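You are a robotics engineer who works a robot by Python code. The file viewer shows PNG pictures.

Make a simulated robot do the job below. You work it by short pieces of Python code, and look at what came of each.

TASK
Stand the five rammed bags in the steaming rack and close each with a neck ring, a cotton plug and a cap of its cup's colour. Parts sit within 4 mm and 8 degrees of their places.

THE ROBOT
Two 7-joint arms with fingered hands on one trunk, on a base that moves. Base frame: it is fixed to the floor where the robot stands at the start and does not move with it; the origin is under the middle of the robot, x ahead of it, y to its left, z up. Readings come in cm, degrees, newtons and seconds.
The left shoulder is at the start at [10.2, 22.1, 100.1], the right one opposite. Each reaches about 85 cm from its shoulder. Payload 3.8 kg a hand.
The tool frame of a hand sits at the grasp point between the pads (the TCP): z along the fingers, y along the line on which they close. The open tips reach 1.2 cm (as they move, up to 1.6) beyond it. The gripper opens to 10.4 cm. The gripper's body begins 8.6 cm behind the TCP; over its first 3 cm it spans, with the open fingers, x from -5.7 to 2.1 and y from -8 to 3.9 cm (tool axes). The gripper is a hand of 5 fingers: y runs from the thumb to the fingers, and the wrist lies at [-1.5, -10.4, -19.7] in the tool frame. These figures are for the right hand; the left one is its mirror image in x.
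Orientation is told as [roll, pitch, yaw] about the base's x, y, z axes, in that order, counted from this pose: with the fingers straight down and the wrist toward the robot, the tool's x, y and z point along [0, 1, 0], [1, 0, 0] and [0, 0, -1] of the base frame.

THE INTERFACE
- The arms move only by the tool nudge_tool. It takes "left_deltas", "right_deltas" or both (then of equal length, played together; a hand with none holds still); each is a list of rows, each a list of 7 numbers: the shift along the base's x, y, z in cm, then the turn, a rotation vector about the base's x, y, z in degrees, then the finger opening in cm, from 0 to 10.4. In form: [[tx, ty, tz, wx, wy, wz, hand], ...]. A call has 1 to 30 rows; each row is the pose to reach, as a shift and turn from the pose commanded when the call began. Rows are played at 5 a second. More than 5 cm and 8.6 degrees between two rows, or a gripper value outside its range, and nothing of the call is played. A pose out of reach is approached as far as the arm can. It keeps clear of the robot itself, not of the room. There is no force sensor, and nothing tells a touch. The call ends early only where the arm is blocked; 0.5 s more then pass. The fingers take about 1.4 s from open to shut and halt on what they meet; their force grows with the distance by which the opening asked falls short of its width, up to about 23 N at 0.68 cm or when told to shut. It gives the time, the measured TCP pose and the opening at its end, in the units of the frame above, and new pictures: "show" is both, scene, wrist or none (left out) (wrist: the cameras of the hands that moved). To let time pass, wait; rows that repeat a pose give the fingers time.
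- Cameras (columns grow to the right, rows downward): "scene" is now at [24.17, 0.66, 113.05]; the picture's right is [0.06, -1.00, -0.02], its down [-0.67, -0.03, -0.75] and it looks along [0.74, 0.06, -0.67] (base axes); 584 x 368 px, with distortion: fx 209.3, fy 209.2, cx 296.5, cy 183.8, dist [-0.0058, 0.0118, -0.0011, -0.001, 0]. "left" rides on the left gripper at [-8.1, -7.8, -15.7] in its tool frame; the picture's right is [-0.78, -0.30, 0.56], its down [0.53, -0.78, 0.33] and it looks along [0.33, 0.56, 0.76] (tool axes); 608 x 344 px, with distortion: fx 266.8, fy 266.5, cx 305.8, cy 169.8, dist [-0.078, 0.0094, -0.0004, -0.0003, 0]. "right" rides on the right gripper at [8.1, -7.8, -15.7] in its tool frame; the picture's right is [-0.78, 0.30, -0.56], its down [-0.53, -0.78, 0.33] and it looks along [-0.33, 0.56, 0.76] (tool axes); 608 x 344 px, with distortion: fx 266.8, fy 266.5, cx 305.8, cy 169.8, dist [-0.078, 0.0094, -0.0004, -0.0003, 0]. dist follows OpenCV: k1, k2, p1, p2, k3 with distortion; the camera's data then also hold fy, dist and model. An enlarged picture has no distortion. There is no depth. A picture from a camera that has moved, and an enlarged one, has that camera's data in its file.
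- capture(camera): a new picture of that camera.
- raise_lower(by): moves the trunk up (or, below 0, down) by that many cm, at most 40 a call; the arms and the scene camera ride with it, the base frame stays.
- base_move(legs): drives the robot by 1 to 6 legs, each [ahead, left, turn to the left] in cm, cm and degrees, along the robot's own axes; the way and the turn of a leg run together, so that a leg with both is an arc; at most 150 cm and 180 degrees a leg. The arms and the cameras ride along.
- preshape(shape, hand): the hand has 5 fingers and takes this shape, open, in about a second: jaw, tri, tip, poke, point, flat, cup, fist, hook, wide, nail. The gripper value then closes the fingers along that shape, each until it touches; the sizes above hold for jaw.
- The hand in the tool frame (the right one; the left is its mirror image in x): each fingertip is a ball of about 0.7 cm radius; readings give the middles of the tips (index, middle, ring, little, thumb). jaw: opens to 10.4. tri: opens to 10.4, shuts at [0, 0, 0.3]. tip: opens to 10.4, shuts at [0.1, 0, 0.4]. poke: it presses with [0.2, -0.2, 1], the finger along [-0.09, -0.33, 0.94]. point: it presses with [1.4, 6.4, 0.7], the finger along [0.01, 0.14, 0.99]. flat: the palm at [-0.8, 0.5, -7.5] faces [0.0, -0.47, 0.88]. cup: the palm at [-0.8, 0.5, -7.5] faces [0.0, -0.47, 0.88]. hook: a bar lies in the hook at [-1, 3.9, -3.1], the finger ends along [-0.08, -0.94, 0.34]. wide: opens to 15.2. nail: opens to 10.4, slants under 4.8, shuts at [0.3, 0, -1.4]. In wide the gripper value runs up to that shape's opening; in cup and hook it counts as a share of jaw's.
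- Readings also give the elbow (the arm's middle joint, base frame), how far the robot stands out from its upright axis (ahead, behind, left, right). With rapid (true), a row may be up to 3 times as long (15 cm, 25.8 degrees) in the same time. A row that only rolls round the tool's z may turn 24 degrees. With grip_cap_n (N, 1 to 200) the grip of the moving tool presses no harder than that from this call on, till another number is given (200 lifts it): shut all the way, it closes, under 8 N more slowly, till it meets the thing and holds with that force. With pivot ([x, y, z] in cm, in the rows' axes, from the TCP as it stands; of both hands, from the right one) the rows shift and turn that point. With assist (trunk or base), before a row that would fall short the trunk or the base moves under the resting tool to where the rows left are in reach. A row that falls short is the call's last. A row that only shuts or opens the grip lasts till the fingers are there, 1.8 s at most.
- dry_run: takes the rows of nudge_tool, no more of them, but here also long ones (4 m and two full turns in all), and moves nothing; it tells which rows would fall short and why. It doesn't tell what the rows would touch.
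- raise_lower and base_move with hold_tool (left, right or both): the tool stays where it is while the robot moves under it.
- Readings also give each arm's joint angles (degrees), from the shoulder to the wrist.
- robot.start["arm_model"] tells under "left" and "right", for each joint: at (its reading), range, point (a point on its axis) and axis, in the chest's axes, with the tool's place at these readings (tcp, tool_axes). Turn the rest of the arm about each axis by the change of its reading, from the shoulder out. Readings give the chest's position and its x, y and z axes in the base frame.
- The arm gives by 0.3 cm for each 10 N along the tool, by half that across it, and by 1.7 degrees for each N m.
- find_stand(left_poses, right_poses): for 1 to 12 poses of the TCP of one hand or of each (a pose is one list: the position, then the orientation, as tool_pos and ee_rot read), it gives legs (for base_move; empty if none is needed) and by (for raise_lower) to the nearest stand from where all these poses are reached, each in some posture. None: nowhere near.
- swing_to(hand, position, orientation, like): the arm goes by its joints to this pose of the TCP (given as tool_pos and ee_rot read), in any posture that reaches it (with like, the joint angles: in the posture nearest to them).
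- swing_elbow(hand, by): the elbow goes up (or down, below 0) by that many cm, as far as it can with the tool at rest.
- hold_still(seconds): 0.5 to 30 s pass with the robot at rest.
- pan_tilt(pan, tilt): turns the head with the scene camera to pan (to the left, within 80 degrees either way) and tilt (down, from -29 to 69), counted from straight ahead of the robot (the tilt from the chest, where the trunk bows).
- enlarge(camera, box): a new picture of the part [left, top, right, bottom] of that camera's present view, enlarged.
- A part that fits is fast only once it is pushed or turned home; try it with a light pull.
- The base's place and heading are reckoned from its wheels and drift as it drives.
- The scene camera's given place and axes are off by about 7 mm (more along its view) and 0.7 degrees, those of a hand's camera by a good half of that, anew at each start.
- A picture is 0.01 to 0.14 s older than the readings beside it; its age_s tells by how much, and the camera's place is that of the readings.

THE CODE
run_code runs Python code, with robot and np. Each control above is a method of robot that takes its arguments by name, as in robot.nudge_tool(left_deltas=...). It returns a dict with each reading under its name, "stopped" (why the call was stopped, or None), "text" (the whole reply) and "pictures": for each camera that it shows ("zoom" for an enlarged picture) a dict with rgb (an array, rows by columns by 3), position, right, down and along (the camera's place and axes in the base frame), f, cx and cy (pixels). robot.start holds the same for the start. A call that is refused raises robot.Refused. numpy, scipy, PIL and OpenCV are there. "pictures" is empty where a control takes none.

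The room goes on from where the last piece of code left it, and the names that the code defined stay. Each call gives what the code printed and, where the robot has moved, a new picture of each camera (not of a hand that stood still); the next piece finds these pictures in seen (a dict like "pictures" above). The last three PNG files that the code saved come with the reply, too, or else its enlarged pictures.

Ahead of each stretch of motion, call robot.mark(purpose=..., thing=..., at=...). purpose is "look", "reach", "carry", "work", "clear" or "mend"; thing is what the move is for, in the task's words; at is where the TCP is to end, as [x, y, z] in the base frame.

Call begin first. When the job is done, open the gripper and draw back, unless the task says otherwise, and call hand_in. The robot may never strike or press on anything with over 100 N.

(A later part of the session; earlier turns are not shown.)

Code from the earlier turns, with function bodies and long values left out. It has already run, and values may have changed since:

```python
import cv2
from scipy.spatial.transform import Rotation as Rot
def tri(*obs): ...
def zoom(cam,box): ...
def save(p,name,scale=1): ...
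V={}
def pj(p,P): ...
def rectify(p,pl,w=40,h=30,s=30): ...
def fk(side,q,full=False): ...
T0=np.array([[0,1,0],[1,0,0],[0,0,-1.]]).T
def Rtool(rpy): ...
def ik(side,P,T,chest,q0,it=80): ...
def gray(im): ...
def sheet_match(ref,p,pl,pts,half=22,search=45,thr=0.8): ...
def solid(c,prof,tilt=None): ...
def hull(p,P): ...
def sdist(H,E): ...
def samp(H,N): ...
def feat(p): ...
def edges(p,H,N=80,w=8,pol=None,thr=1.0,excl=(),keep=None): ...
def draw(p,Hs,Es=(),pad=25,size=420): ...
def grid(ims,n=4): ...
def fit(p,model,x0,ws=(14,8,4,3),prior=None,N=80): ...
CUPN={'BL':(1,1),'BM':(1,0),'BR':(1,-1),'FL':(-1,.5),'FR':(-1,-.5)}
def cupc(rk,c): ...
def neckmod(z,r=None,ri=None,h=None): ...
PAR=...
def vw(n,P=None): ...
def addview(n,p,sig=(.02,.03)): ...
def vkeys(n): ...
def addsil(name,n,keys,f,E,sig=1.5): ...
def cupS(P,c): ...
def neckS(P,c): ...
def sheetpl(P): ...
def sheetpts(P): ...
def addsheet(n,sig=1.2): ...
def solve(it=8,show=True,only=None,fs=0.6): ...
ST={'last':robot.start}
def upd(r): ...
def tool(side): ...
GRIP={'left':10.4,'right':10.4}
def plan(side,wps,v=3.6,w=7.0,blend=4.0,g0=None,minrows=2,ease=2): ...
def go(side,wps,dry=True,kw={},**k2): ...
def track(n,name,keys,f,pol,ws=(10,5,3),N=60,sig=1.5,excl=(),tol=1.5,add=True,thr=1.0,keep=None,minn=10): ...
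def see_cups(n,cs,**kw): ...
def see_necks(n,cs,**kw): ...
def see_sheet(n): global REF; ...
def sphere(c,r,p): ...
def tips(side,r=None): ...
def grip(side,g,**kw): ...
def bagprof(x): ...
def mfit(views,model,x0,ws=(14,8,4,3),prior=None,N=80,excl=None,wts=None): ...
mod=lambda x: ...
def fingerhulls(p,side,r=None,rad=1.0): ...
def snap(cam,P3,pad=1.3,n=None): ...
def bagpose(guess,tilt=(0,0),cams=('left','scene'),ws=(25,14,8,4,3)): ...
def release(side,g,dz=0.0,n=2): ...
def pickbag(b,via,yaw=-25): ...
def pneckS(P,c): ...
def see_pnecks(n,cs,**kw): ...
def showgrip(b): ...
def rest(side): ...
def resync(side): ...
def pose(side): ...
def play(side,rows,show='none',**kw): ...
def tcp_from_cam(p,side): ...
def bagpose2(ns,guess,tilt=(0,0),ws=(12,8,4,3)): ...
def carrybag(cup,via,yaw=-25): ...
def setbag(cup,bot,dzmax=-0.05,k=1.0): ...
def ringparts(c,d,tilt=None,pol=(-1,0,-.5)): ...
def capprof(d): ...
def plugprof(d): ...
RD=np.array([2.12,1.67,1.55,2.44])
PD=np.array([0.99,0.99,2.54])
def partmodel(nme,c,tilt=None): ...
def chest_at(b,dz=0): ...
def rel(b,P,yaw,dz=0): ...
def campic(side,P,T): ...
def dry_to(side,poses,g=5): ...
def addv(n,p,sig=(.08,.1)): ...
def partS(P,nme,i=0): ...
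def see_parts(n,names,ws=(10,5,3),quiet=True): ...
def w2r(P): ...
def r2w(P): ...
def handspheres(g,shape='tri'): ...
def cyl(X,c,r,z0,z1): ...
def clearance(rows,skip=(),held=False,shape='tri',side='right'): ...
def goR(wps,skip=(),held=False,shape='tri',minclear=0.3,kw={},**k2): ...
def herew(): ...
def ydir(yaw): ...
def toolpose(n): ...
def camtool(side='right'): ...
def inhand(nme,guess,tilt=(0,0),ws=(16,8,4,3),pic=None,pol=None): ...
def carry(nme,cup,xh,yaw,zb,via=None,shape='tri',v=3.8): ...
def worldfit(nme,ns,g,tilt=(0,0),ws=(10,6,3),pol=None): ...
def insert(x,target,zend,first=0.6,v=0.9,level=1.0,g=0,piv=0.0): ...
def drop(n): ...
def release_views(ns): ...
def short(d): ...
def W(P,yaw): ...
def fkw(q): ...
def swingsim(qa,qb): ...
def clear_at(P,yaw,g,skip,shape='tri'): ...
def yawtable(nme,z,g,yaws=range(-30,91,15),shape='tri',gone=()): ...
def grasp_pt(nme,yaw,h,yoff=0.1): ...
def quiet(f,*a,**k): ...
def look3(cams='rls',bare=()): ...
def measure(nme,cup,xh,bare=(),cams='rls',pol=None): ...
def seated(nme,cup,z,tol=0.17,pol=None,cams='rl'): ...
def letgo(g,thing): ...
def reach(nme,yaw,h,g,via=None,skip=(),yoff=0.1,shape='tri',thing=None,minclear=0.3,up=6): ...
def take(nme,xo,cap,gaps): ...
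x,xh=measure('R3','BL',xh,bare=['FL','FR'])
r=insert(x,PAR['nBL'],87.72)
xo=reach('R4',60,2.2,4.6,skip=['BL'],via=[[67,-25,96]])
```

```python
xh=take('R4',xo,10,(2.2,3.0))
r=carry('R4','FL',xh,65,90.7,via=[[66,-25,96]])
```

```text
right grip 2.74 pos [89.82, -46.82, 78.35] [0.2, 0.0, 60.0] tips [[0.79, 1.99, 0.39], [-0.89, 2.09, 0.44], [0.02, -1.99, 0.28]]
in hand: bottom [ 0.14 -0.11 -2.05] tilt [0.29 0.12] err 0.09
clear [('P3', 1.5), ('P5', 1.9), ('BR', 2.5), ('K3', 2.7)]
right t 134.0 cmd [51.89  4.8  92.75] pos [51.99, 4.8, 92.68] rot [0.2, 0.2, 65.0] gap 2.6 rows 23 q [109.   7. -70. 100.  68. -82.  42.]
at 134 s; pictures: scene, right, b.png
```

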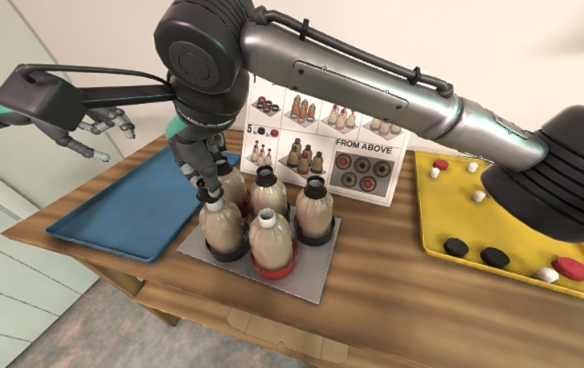

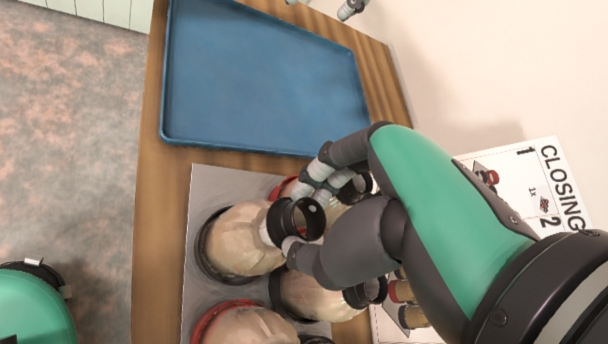

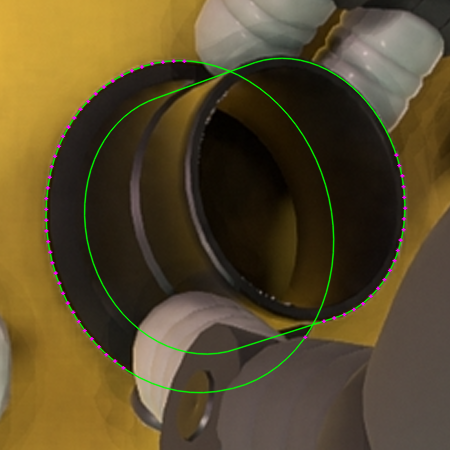

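```python
x,xh=measure('R4','FL',xh,bare=['FR'])
```

```text
{'r27': (0, [0.0, 0.0, 0.0, 0.0, 0.0, 0.0]), 'l27': (119, [0.01, 0.04, 0.01, -0.09, 0.02, 0.02]), 's27': (102, [0.0, -0.01, -0.02, 0.04, 0.0, -0.01])}
in hand: bottom [ 0.17 -0.02 -2.04] tilt [4.56 0.87] err 0.12
tool [51.67  5.06 92.75] cmd [51.75  4.98 92.75] by hand camera [51.75  5.21 90.71] [1.06 4.82]
R4 bottom [51.7   5.21 90.69] tilt [0.65 8.56] err 0.57
target [51.91  5.06 89.47] miss [ 0.2  -0.15]
at 134 s; pictures: a.png
```

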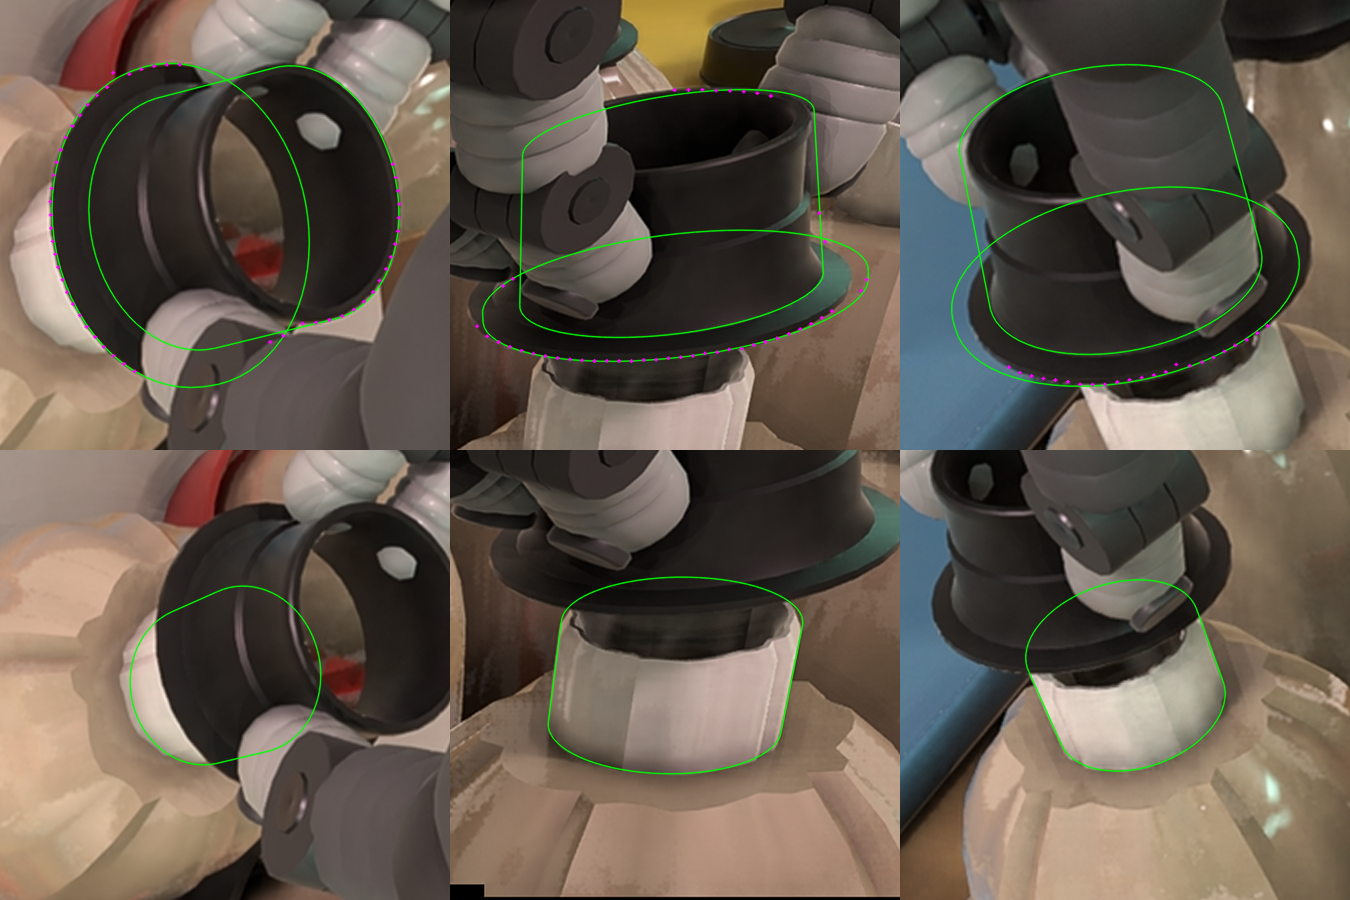

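```python
def worldfit(nme,ns,g,tilt=(0,0),ws=(22,12,6,3),pol=None,tsig=20):
    vs=[vw(n) for n in ns]; rr=dict(ST['last']); rr['right_tool_pos']=herew()
    def mod(x):
        m=partmodel(nme,x[:3],x[3:]); return [(a,dict(pol=pol or ((-1,0,0) if nme[0] in'RK' else b['pol'])),c) for a,b,c in m]
    x,ims,e=mfit(vs,mod,[*g,*tilt],ws=ws,prior=[1,1,1,tsig,tsig],excl=[fingerhulls(p,'right',rr,0.8) for p in vs],N=70)
    print(nme,'bottom',x[:3],'tilt',x[3:],'err',round(e,2)); return x,ims
def measure(nme,cup,xh,bare=(),cams='rls',pol=None,ns=None):
    ns=ns or look3(cams,bare)
    xh,im=inhand(nme,xh[:3],xh[3:],pol=pol)
    P,T=toolpose(ns[0]); Rw=T@T0.T; g=P+Rw@xh[:3]; tl=(Rot.from_matrix(Rw)*Rot.from_rotvec(np.radians([xh[3],xh[4],0]))).apply([0,0,1]); tl=np.degrees([-tl[1],tl[0]])
    print('tool',P,'cmd',herew(),'by hand camera',g,tl)
    x,ims2=worldfit(nme,ns[1:],g,tl,pol=pol,tsig=0.25); print('target',PAR['n'+cup],'miss',PAR['n'+cup][:2]-x[:2],'| hand camera miss',PAR['n'+cup][:2]-g[:2])
    def tgS(): return pneckS(PAR,cup) if nme[0]=='R' else solid([*PAR['n'+cup][:2],PAR['n'+cup][2]-1.64+2.44],[(1.54,0)])
    ims3=[draw(vw(n),[hull(vw(n),tgS())],size=450,pad=70) for n in ns]
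    save(grid([im]+ims2+ims3,len(ns)),'a.png'); ST['ns']=ns; return x,xh
x,xh=measure('R4','FL',xh,ns=ST['ns'])
```

```text
in hand: bottom [ 0.17 -0.02 -2.04] tilt [4.56 0.88] err 0.12
tool [51.67  5.06 92.75] cmd [51.75  4.98 92.75] by hand camera [51.75  5.21 90.71] [1.05 4.82]
R4 bottom [51.92  5.16 90.67] tilt [0.22 5.05] err 0.33
target [51.91  5.06 89.47] miss [-0.01 -0.1 ] | hand camera miss [ 0.15 -0.15]
at 134 s; pictures: a.png
```

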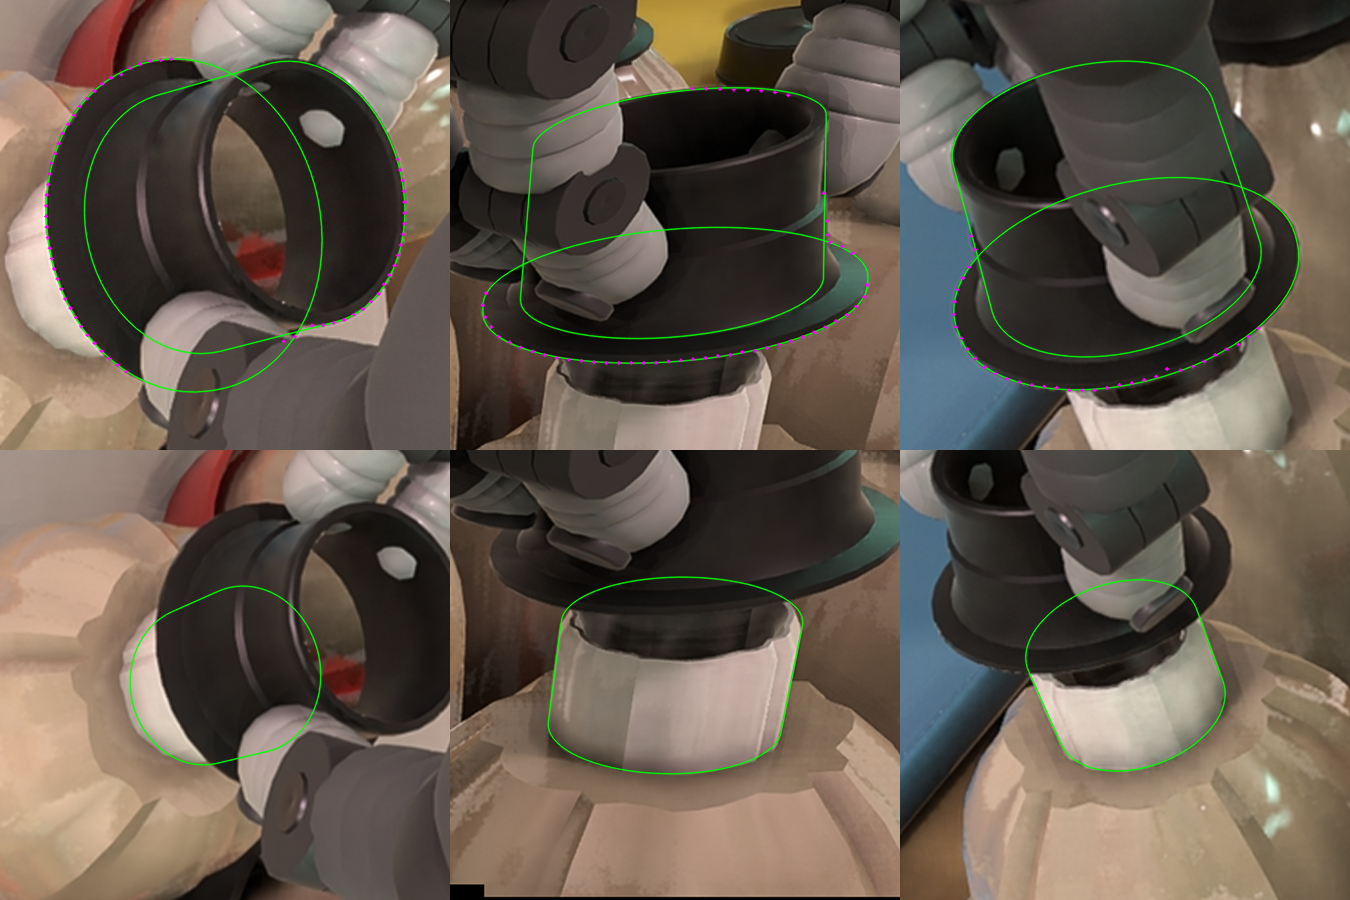

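```python
release_views(ST['ns'])
r=insert(x,PAR['nFL'],87.70,level=0.85)
xs=seated('R4','FL',87.83,cams='ls')
letgo(4.7,'neck ring')
xo=reach('R5',-3,2.2,4.6,skip=['FL'],via=[[68,-28,96]])
```

```text
shift [-0.17 -0.09 -2.99] rpy [-3.99 -1.6  65.06]
right t 135.3 cmd [51.72  4.71 89.76] pos [51.77, 4.8, 89.78] rot [-3.9, -1.7, 65.0] gap 2.66 rows 6 q [107.   8. -74. 104.  62. -81.  45.]
{'l28': (120, [0.01, 0.02, -0.02, -0.08, 0.02, 0.02]), 's28': (80, [0.01, 0.01, -0.02, 0.02, 0.01, 0.01])}
R4 bottom [51.9   5.07 87.91] tilt [-1.34 -1.06] err 0.41
off [-0.01  0.01  0.08]
right t 137.3 cmd [51.72  4.71 89.76] pos [51.81, 4.83, 89.72] rot [-3.9, -1.7, 65.0] gap 4.73 rows 3 q [107.   8. -74. 104.  62. -81.  45.]
clear [('wall', 2.6), ('FR', 2.9), ('K3', 3.8), ('BL', 4.1)]
right t 142.8 cmd [ 97.18 -53.49  78.46] pos [97.2, -53.55, 78.53] rot [-0.1, -0.3, -3.0] gap 4.73 rows 25 q [ 93.  50. -59.  46.  61. -60.  14.]
in hand: bottom [ 0.18 -0.01 -2.22] tilt [-0.07 -0.22] err 0.14
at 143 s; pictures: scene, right, b.png, a.png
```

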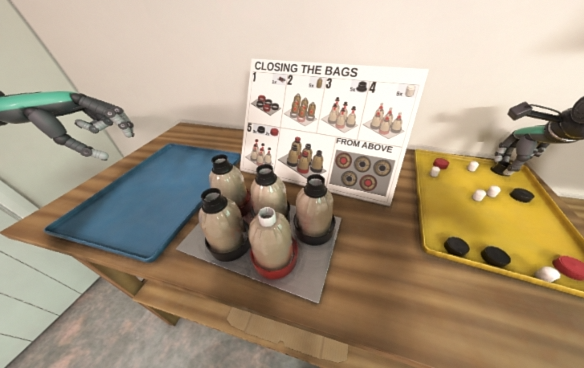

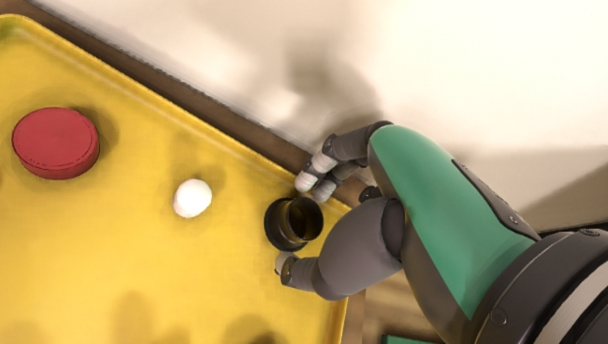

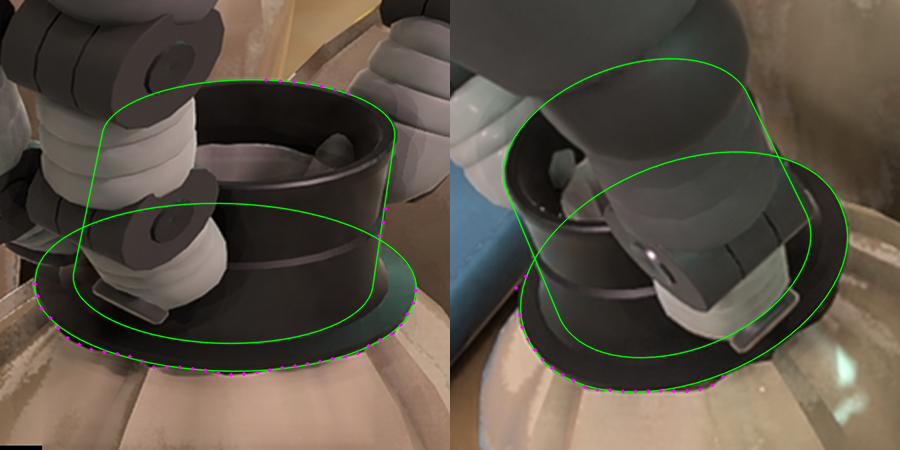

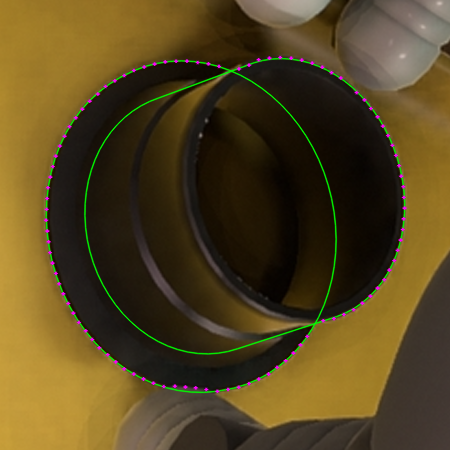

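```python
def take(nme,xo,cap,gaps,want=None):
    d=np.zeros(3)
    if want is not None:
        e=xo[:3]-np.array(want); d=pose('right')[1].apply(np.where(np.abs(e)>0.07,e,0)); 
    rows=[[*d,0,0,0,0]] if not d.any() else [[*d,0,0,0,GRIP['right']-0.4],[*d,0,0,0,0]]
    r=play('right',np.array(rows,float),grip_cap_n=cap); print([r['right_fingertips'][i] for i in(0,1,4)])
    xh,im=inhand(nme,xo[:3]-pose('right')[1].inv().apply(d)); save(im,'b.png'); assert gaps[0]<r['right_finger_gap']<gaps[1]; return xh
xh=take('R5',xo,10,(2.2,3.0),want=[0.15,0,-2.08])
r=carry('R5','FR',xh,60,90.7,via=[[68,-28,96]])
```

```text
right t 144.1 cmd [ 97.18 -53.49  78.32] pos [97.11, -53.68, 78.33] rot [-0.1, -0.2, -3.0] gap 2.98 rows 2 q [ 92.  50. -59.  46.  61. -60.  14.]
[[0.86, 2.18, 0.4], [-0.94, 2.17, 0.3], [0.09, -1.79, 0.17]]
in hand: bottom [ 0.31  0.01 -1.96] tilt [0.69 0.71] err 0.08
clear [('BR', 3.1), ('wall', 3.2), ('P5', 4.2), ('K3', 4.6)]
right t 149.2 cmd [51.84 -5.35 92.66] pos [51.78, -5.28, 92.59] rot [-0.4, -0.2, 60.0] gap 2.83 rows 23 q [107.  24. -67. 121.  71. -87.  50.]
at 149 s; pictures: scene, right, b.png
```

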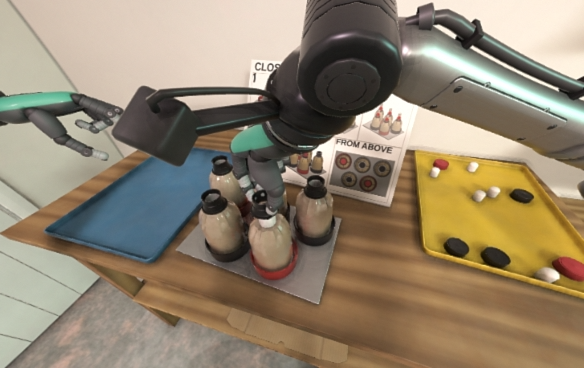

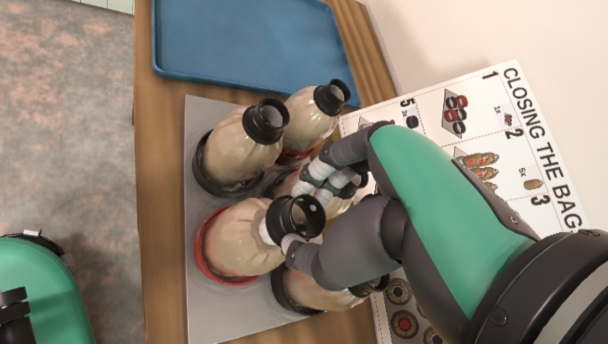

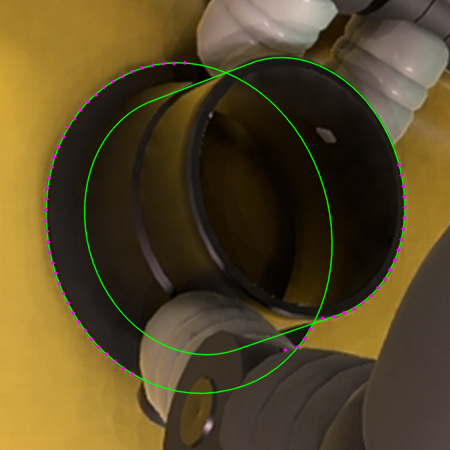

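```python
x,xh=measure('R5','FR',xh)
```

```text
{'r29': (33, [0.08, 0.03, 0.01, 0.03, -0.05, 0.0]), 'l29': (119, [0.02, 0.01, 0.02, 0.0, 0.01, -0.01]), 's29': (52, [0.02, 0.04, 0.15, 0.1, 0.02, 0.03])}
in hand: bottom [ 0.3   0.03 -2.01] tilt [1.42 0.8 ] err 0.17
tool [51.88 -4.98 92.61] cmd [51.8  -5.16 92.66] by hand camera [52.01 -4.71 90.6 ] [-0.11  1.3 ]
R5 bottom [52.01 -4.75 90.56] tilt [-1.19  1.37] err 0.36
target [51.94 -4.89 89.48] miss [-0.07 -0.13] | hand camera miss [-0.07 -0.18]
at 149 s; pictures: a.png
```

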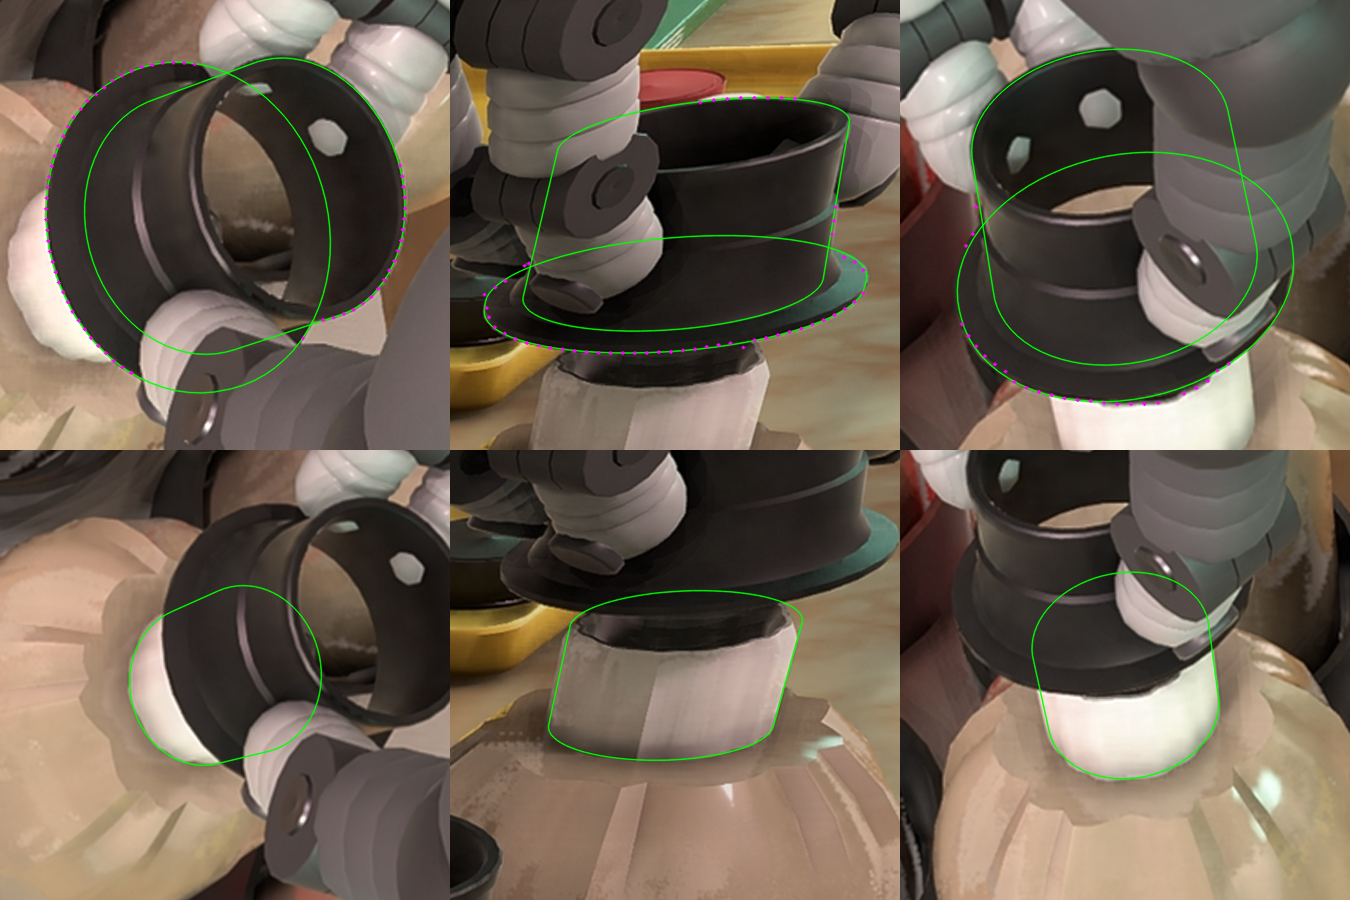

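```python
release_views(ST['ns'])
r=insert(x,PAR['nFR'],87.70,level=0.8)
xs=seated('R5','FR',87.84,cams='rl')
letgo(4.7,'neck ring')
save(V['r2']['rgb'][500:1150,150:900],'a.png',1.4)
for nme,gone in (('P2',[]),('P3',['P2']),('P4',[]),('P5',[]),('P1',[])): yawtable(nme,78.45,3.4,yaws=range(0,76,15),gone=gone)
```

```text
shift [-0.12 -0.17 -2.87] rpy [-0.49 -1.37 60.01]
right t 150.4 cmd [51.72 -5.51 89.79] pos [51.7, -5.53, 89.92] rot [-0.4, -1.2, 60.0] gap 2.84 rows 5 q [104.  26. -69. 124.  66. -85.  51.]
{'r30': (27, [0.05, 0.01, 0.02, 0.02, -0.03, 0.03]), 'l30': (120, [0.13, 0.12, -0.1, 0.03, -0.06, 0.07])}
R5 bottom [51.93 -4.95 87.86] tilt [-1.14 -0.66] err 0.59
off [-0.01 -0.06  0.02]
right t 152.2 cmd [51.72 -5.51 89.79] pos [51.74, -5.46, 89.77] rot [-0.5, -1.1, 60.0] gap 4.69 rows 3 q [104.  26. -69. 124.  66. -85.  51.]
P2 [ 83.06 -44.3   78.45]
   0 [('P3', 0.8), ('K3', 5.9)] ik 0.0 43 [ 77.  73. -57. 101.  56. -68.  46.]
   15 [('P3', 1.5), ('P4', 6.4)] ik 0.0 46 [ 75.  74. -54.  98.  67. -61.  26.]
   30 [('P3', 2.2), ('P4', 6.1)] ik 0.0 50 [ 73.  74. -51.  94.  79. -58.   3.]
   45 [('P3', 2.8), ('P4', 6.1)] ik 0.0 54 [ 73.  71. -49.  87.  91. -61. -20.]
   60 [('P3', 2.3), ('P4', 6.1)] ik 0.0 46 [ 74.  67. -46.  79.  98. -69. -40.]
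   75 [('P3', 1.6), ('K3', 5.3)] ik 0.0 36 [ 78.  61. -47.  69. 102. -79. -58.]
P3 [ 85.7  -47.75  78.45]
   0 [('K3', 2.8), ('P5', 5.4)] ik 0.0 50 [ 78.  72. -55.  93.  59. -65.  38.]
   15 [('K3', 3.5), ('P5', 5.5)] ik 0.0 54 [ 76.  73. -53.  90.  71. -59.  17.]
   30 [('K3', 3.5), ('P5', 5.4)] ik 0.0 56 [ 75.  72. -50.  84.  83. -59.  -6.]
   45 [('K3', 2.9), ('P5', 5.6)] ik 0.0 51 [ 75.  68. -47.  76.  93. -64. -29.]
   60 [('K3', 2.2), ('P5', 5.3)] ik 0.0 42 [ 78.  63. -46.  66.  98. -73. -49.]
   75 [('K3', 1.5), ('P5', 5.4)] ik 0.0 31 [ 84.  57. -48.  54. 101. -84. -67.]
P4 [ 89.72 -35.53  78.45]
   0 [('sheet', -0.8), ('D2', 1.0)] ik 0.0 44 [ 88.  51. -62.  81.  50. -71.  45.]
   15 [('D2', 1.2), ('sheet', 2.0)] ik 0.0 50 [ 85.  53. -59.  80.  59. -65.  26.]
   30 [('D2', 1.7), ('sheet', 4.8)] ik 0.0 52 [ 85.  52. -56.  75.  70. -63.   4.]
   45 [('D2', 2.3), ('P2', 5.0)] ik 0.0 50 [ 85.  50. -53.  68.  80. -65. -19.]
   60 [('D2', 2.9), ('P2', 5.0)] ik 0.0 44 [ 87.  45. -51.  58.  88. -71. -41.]
   75 [('D2', 3.6), ('P2', 5.4)] ik 0.0 35 [ 92.  39. -51.  43.  93. -80. -62.]
P5 [ 95.78 -45.53  78.45]
   0 [('wall', 4.1), ('P3', 4.5)] ik 0.0 51 [ 89.  50. -57.  60.  56. -64.  24.]
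   15 [('wall', 3.7), ('D2', 4.0)] ik 0.0 53 [ 89.  49. -54.  55.  67. -61.   1.]
   30 [('wall', 2.9), ('D2', 3.4)] ik 0.0 43 [ 90.  46. -51.  45.  77. -64. -23.]
   45 [('wall', 2.5), ('D2', 2.8)] ik 0.0 23 [ 97.  38. -48.  25.  82. -70. -50.]
   60 [('wall', 2.3), ('D2', 2.5)] ik 2.0 0 [106.  29. -47.   2.  83. -77. -76.]
   75 [('D2', 2.4), ('wall', 2.5)] ik 4.2 3 [106.  30. -49.   5.  86. -85. -87.]
P1 [ 64.78 -49.75  78.45]
   0 [('D1', 1.5), ('K2', 2.8)] ik 0.0 4 [ 70. 116. -63. 140.  61. -49.  61.]
   15 [('D1', 2.1), ('K2', 2.2)] ik 0.0 8 [ 71. 118. -65. 136.  74. -39.  36.]
   30 [('K2', 1.7), ('D1', 2.8)] ik 0.0 12 [ 73. 118. -67. 132.  93. -36.   5.]
   45 [('K2', 1.3), ('D1', 3.4)] ik 0.0 18 [ 79. 115. -71. 126. 109. -41. -23.]
   60 [('K2', 1.2), ('D1', 2.8)] ik 0.0 24 [ 82. 111. -72. 120. 120. -49. -45.]
   75 [('K2', 1.4), ('D1', 2.2)] ik 0.0 30 [ 80. 106. -69. 114. 127. -59. -62.]
at 152 s; pictures: scene, right, b.png, a.png
```

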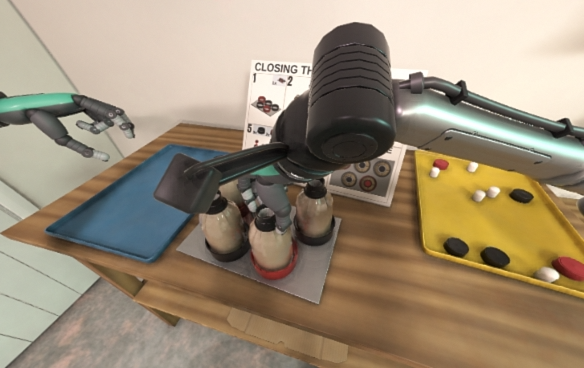

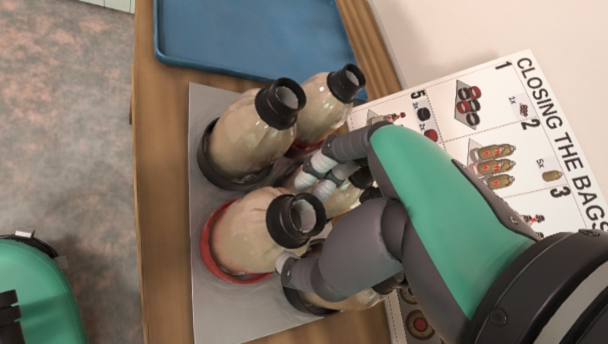

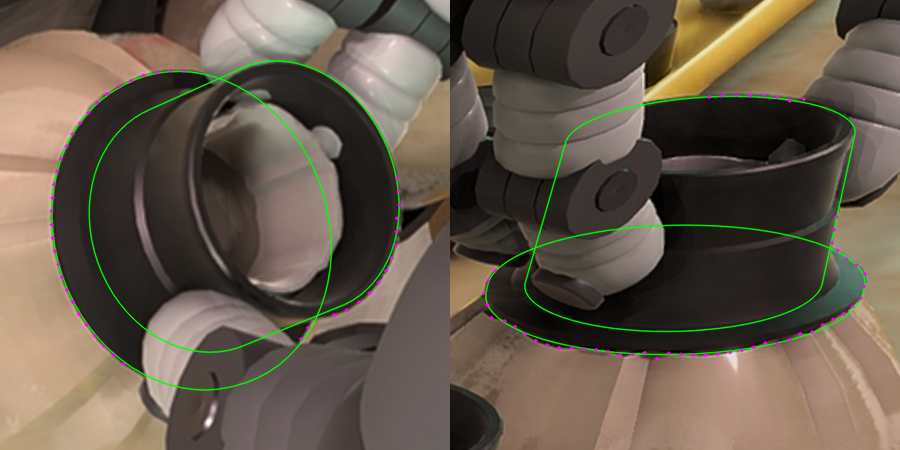

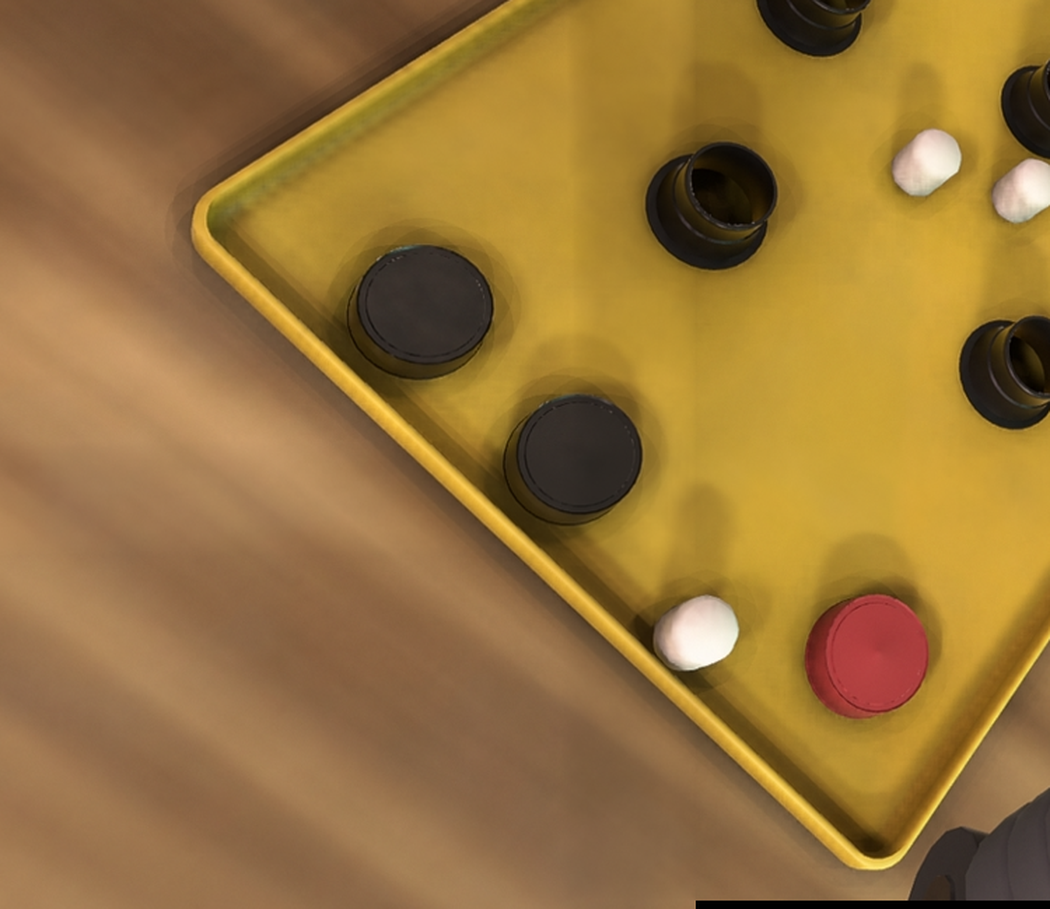

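```python
xo=reach('P2',42,2.27,3.5,skip=['FR'],via=[[66,-26,96]],yoff=0.15)
z=zoom('right',[255,180,345,255]); save(z,'b.png',1.5)
```

```text
clear [('P3', 2.7), ('FL', 3.7), ('BM', 3.9), ('BR', 4.4)]
right t 156.5 cmd [ 82.59 -44.89  78.53] pos [82.49, -44.9, 78.62] rot [0.0, 0.3, 42.2] gap 3.55 rows 19 q [ 77.  74. -54.  89.  90. -59. -15.]
in hand: bottom [ 0.26 -0.09 -2.33] tilt [0.12 0.33] err 0.38
at 156 s; pictures: scene, right, a.png, b.png
```

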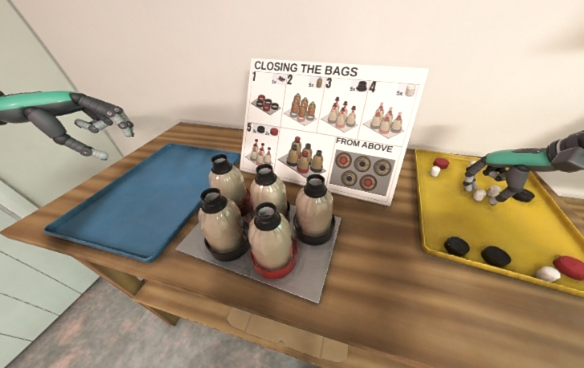

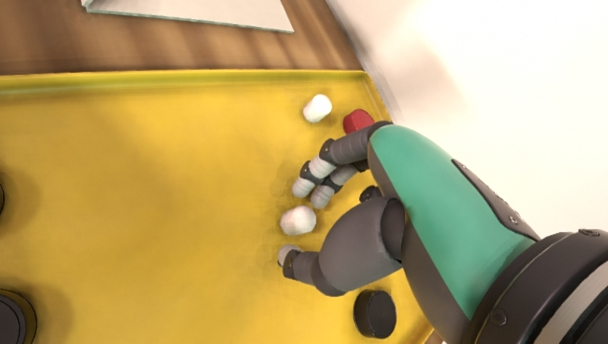

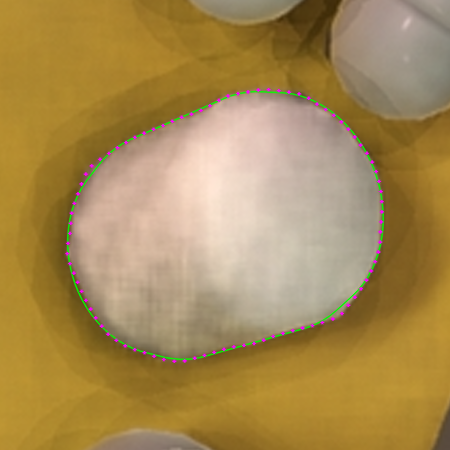

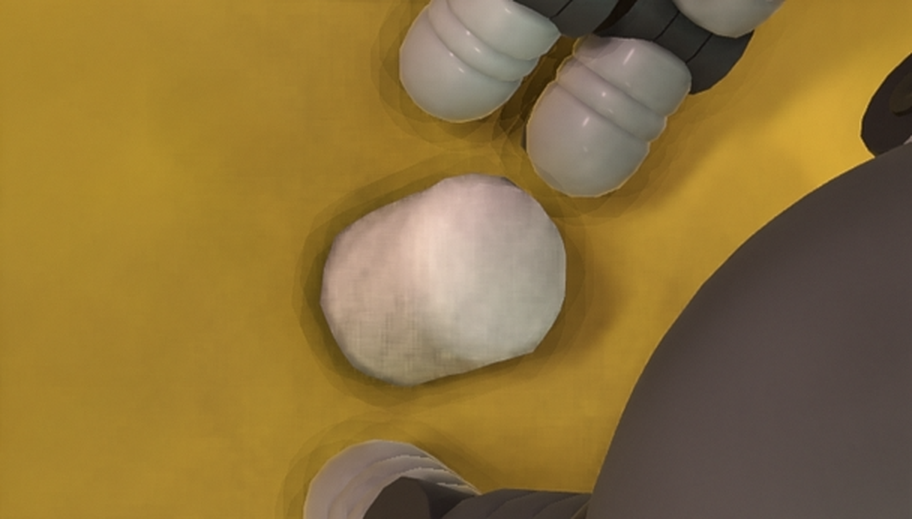

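```python
def rings_now():
    ns=look3('ls'); ims=[]
    for c in CUPN:
        vs=[vw(n) for n in ns]
        x,im,e=mfit(vs,lambda x:ringparts(x[:3],RD,x[3:],pol=(-1,0,0)),[*PAR['n'+c][:2],87.85,0,0],ws=(10,6,3),prior=[1,1,1,10,10],N=70)
        print(c,x,'vs neck',x[:2]-PAR['n'+c][:2],'vs cup',x[:2]-cupc(PAR['rack'],c)[:2],round(e,2)); ims+=[cv2.resize(i,(330,330)) for i in im]; RING[c]=x
    save(grid(ims[0::2]+ims[1::2],5),'a.png'); release_views(ns)
RING={}; rings_now()
xh=take('P2',xo,5,(0.8,2.2),want=[0.17,0,-2.18])
```

```text
{'l31': (119, [0.13, 0.1, -0.1, 0.03, -0.06, 0.06]), 's31': (146, [0.01, 0.01, -0.02, 0.01, 0.01, 0.01])}
BL [60.91 10.08 87.87 -0.06 -0.76] vs neck [0.07 0.06] vs cup [0.12 0.09] 0.48
BM [60.89 -0.03 87.86 -0.49 -0.63] vs neck [0.05 0.05] vs cup [-0.02 -0.03] 0.5
BR [61.05 -9.87 87.86 -1.04 -0.57] vs neck [-0.02 -0.08] vs cup [0.02 0.11] 0.46
FL [51.91  5.12 87.85  0.53 -0.44] vs neck [0.01 0.06] vs cup [0.04 0.23] 0.41
FR [51.96 -4.93 87.84 -0.39 -0.69] vs neck [ 0.03 -0.04] vs cup [-0.02  0.17] 0.42
right t 158.0 cmd [ 82.72 -44.9   78.38] pos [82.7, -44.91, 78.26] rot [0.0, 0.3, 42.2] gap 1.3 rows 2 q [ 77.  73. -54.  89.  90. -59. -16.]
[[0.93, 1.23, 0.46], [-0.94, 1.27, 0.39], [0.03, -1.71, 0.31]]
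in hand: bottom [ 0.21 -0.2  -2.82] tilt [6.94 1.67] err 0.34
at 158 s; pictures: scene, right, a.png, b.png
```

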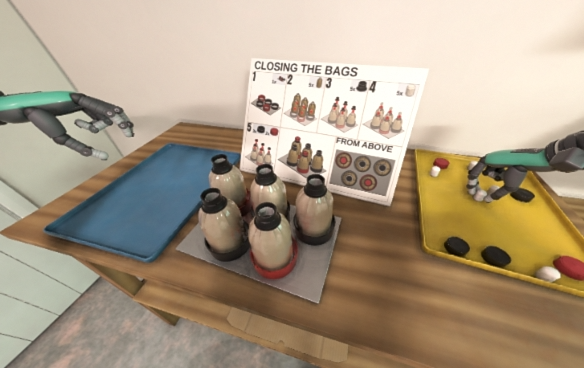

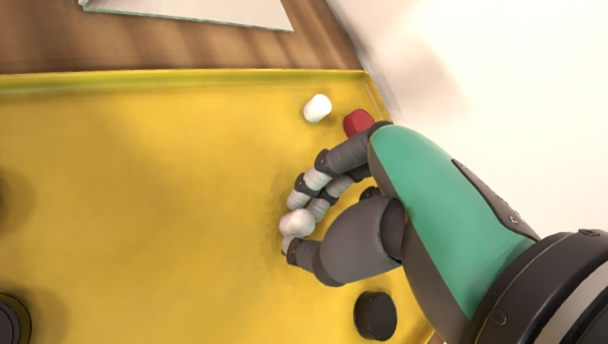

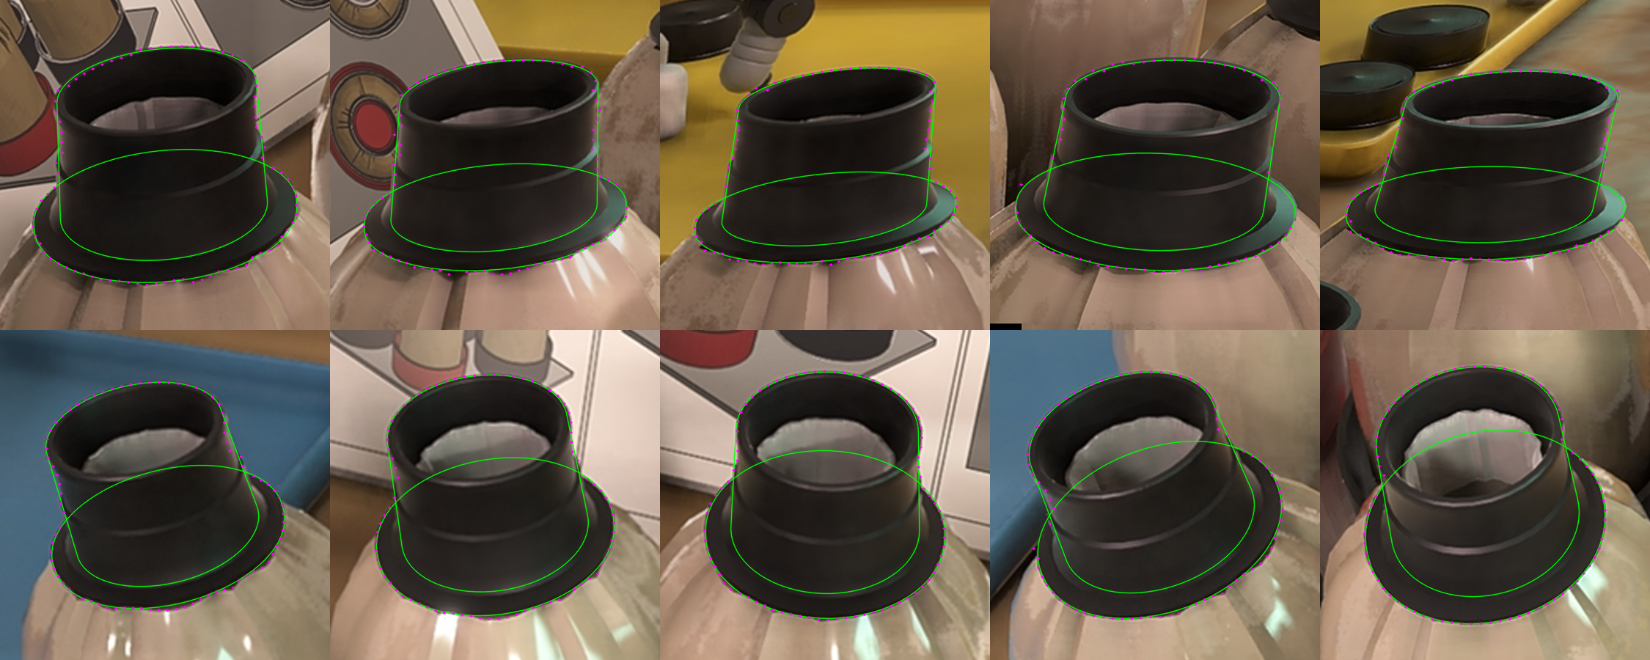

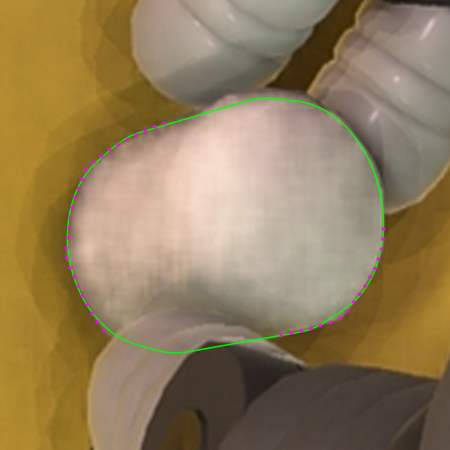

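```python
xh=np.array([0.0,0.0,-2.1,0,0])
r=carry('P2','BR',xh,55,91.2,via=[[68,-27,96.5]])
```

```text
clear [('P3', 0.9), ('BM', 5.1), ('FR', 6.2), ('K3', 6.2)]
right t 162.0 cmd [ 61.06 -10.07  93.3 ] pos [61.1, -10.07, 93.4] rot [0.0, -0.1, 55.0] gap 1.26 rows 17 q [104.  35. -62. 115.  73. -85.  38.]
at 162 s; pictures: scene, right
```

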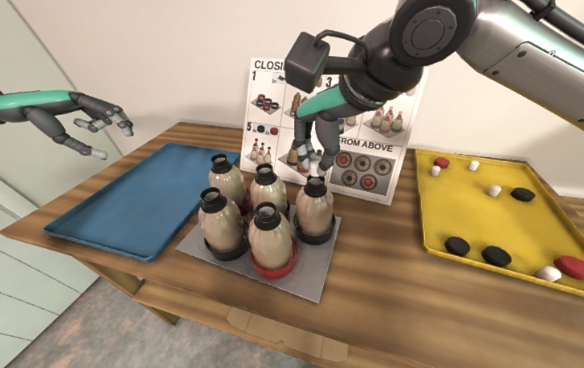

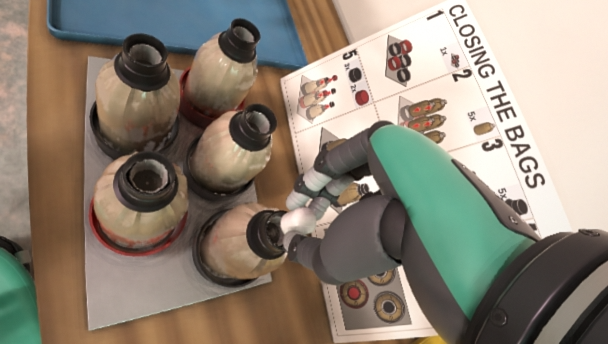

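```python
def ringtop(c): return solid([*RING[c][:2],RING[c][2]+2.44],[(1.54,0)])
def reg_ring(n,c,excl=()):
    """register a view on a seated ring's outline"""
    p=vw(n); 
    for i in(0,1):
        f=lambda P,i=i:ringparts(RING[c][:3],RD)[i][0]
        track(n,f'sring{c}{i}_{n}',[],f,(-1,0,0),ws=(12,6,3),excl=[hull(p,ringparts(RING[c][:3],RD)[1-i][0])]+list(excl),minn=12)
def plugfit(ns,g,tilt=(0,0),ws=(20,10,5,3),zs=1.0,fing=True):
    vs=[vw(n) for n in ns]; rr=dict(ST['last']); rr['right_tool_pos']=herew()
    mod=lambda x:[(solid(x[:3],plugprof(PD),x[3:]),dict(pol=(1,-.2,-.5)),[])]
    x,ims,e=mfit(vs,mod,[*g,*tilt],ws=ws,prior=[1,1,zs,10,10],excl=[fingerhulls(p,'right',rr,0.75) for p in vs] if fing else None,N=70)
    print('plug bottom',x[:3],'tilt',x[3:],'err',round(e,2)); return x,ims
def measure_plug(cup,xh):
    ns=look3('rls'); p=vw(ns[0]); rr=dict(ST['last']); rr['right_tool_pos']=herew()
    P,T=toolpose(ns[0]); g=P+T@T0.T@xh[:3]
    reg_ring(ns[0],cup,fingerhulls(p,'right',rr,0.9)+[hull(p,solid(g,plugprof(PD)))]); solve(4,only=['v_'+ns[0]],show=False)
    P,T=toolpose(ns[0]); g=P+T@T0.T@xh[:3]; print('tool',P,'cmd',herew())
    x,ims=plugfit(ns,g); tg=(RING[cup][:2]+PAR['n'+cup][:2])/2; print('target',tg,'miss',tg-x[:2],'in hand',(T@T0.T).T@(x[:3]-P))
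    ims3=[draw(vw(n),[hull(vw(n),ringtop(cup))],size=450,pad=80) for n in ns]
    save(grid(ims+ims3,3),'a.png'); ST['ns']=ns; return x,tg
x,tg=measure_plug('BR',xh)
```

```text
{'r32': (66, [-0.0, 0.06, -0.01, 0.06, 0.02, 0.01]), 'l32': (120, [0.13, 0.12, -0.11, 0.03, -0.06, 0.06]), 's32': (68, [-0.01, 0.01, -0.02, 0.01, -0.0, 0.01])}
tool [61.08 -9.74 93.31] cmd [61.07 -9.79 93.3 ]
plug bottom [61.23 -9.71 91.16] tilt [ 0.02 -2.54] err 0.47
target [61.06 -9.83] miss [-0.17 -0.13] in hand [ 0.11 -0.11 -2.15]
at 162 s; pictures: a.png
```

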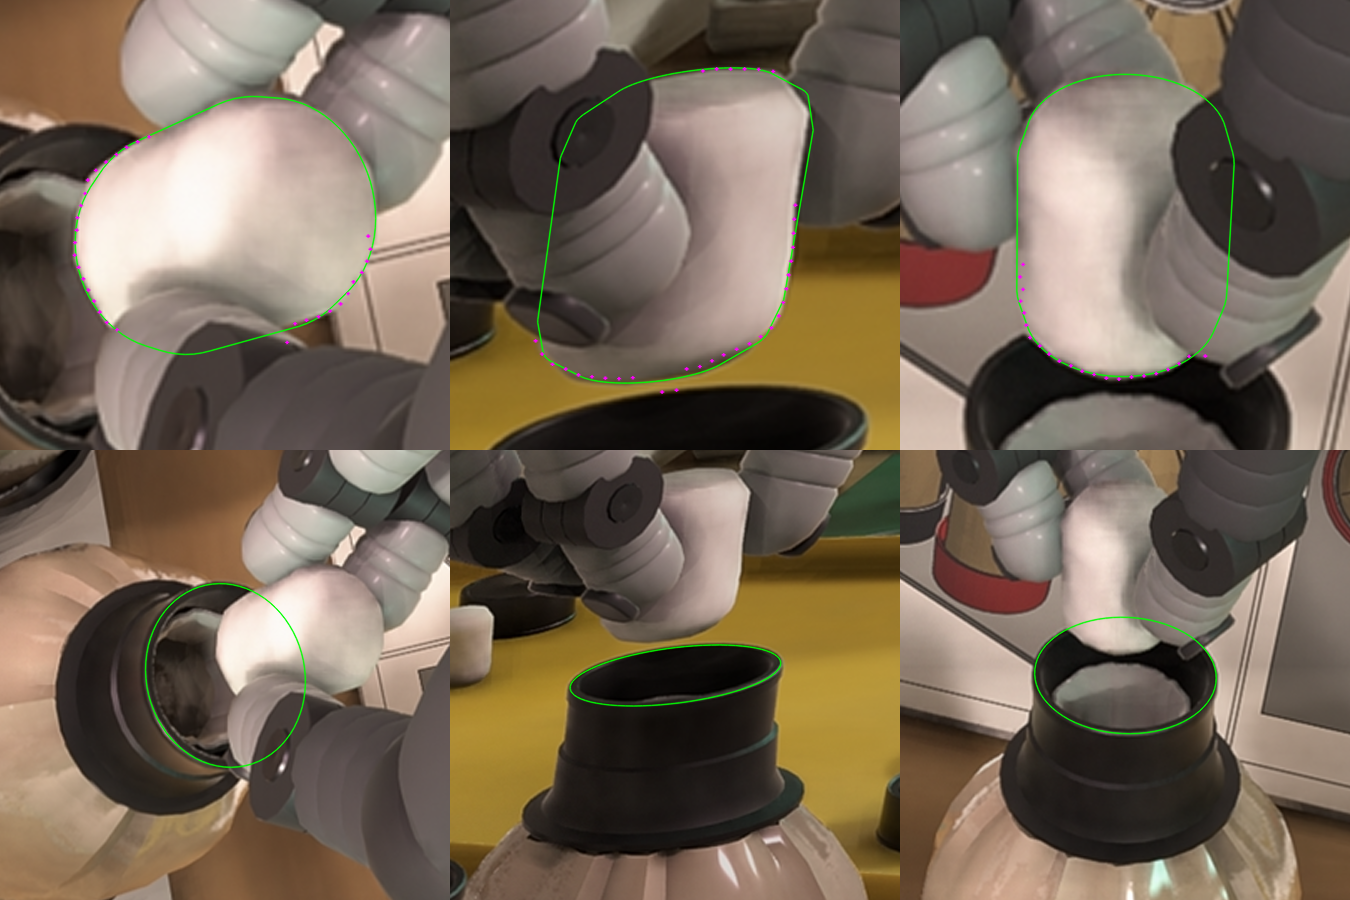

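```python
release_views(ST['ns'])
r=insert(x,tg,x[2]-1.78,level=0.7)
a=snap('left',w2r(solid([*tg,88.5],[(2.5,0),(2.5,5)])),1.1); b=zoom('right',[230,165,362,270])
robot.mark(purpose='clear',thing='cotton plug',at=list(pose('right')[0]))
r=release('right',3.2,0,n=3)
c=snap('left',w2r(solid([*tg,88.5],[(2.5,0),(2.5,5)])),1.1); d=zoom('right',[230,165,362,270])
def sheetimg(ps,n=2,h=400): 
    ims=[cv2.resize(p['rgb'],(int(h*1.6),h)) if abs(p['rgb'].shape[1]/p['rgb'].shape[0]-1.6)<0.05 else np.pad(cv2.resize(p['rgb'],(int(h*1.6),int(h*1.6*p['rgb'].shape[0]/p['rgb'].shape[1])))[:h],((0,max(0,h-int(h*1.6*p['rgb'].shape[0]/p['rgb'].shape[1]))),(0,0),(0,0))) for p in ps]
    return grid(ims,n)
save(sheetimg([a,b,c,d]),'a.png')
```

```text
shift [-0.1  -0.13 -1.78] rpy [ 1.46  1.02 55.01]
right t 163.1 cmd [ 60.96 -10.19  91.52] pos [60.96, -10.25, 91.67] rot [1.7, 0.8, 55.1] gap 1.29 rows 4 q [102.  36. -63. 115.  73. -84.  38.]
right t 164.9 cmd [ 60.96 -10.19  91.52] pos [61.04, -10.23, 91.47] rot [1.7, 1.0, 54.9] gap 3.09 rows 3 q [102.  36. -63. 115.  73. -84.  38.]
at 165 s; pictures: scene, right, a.png
```

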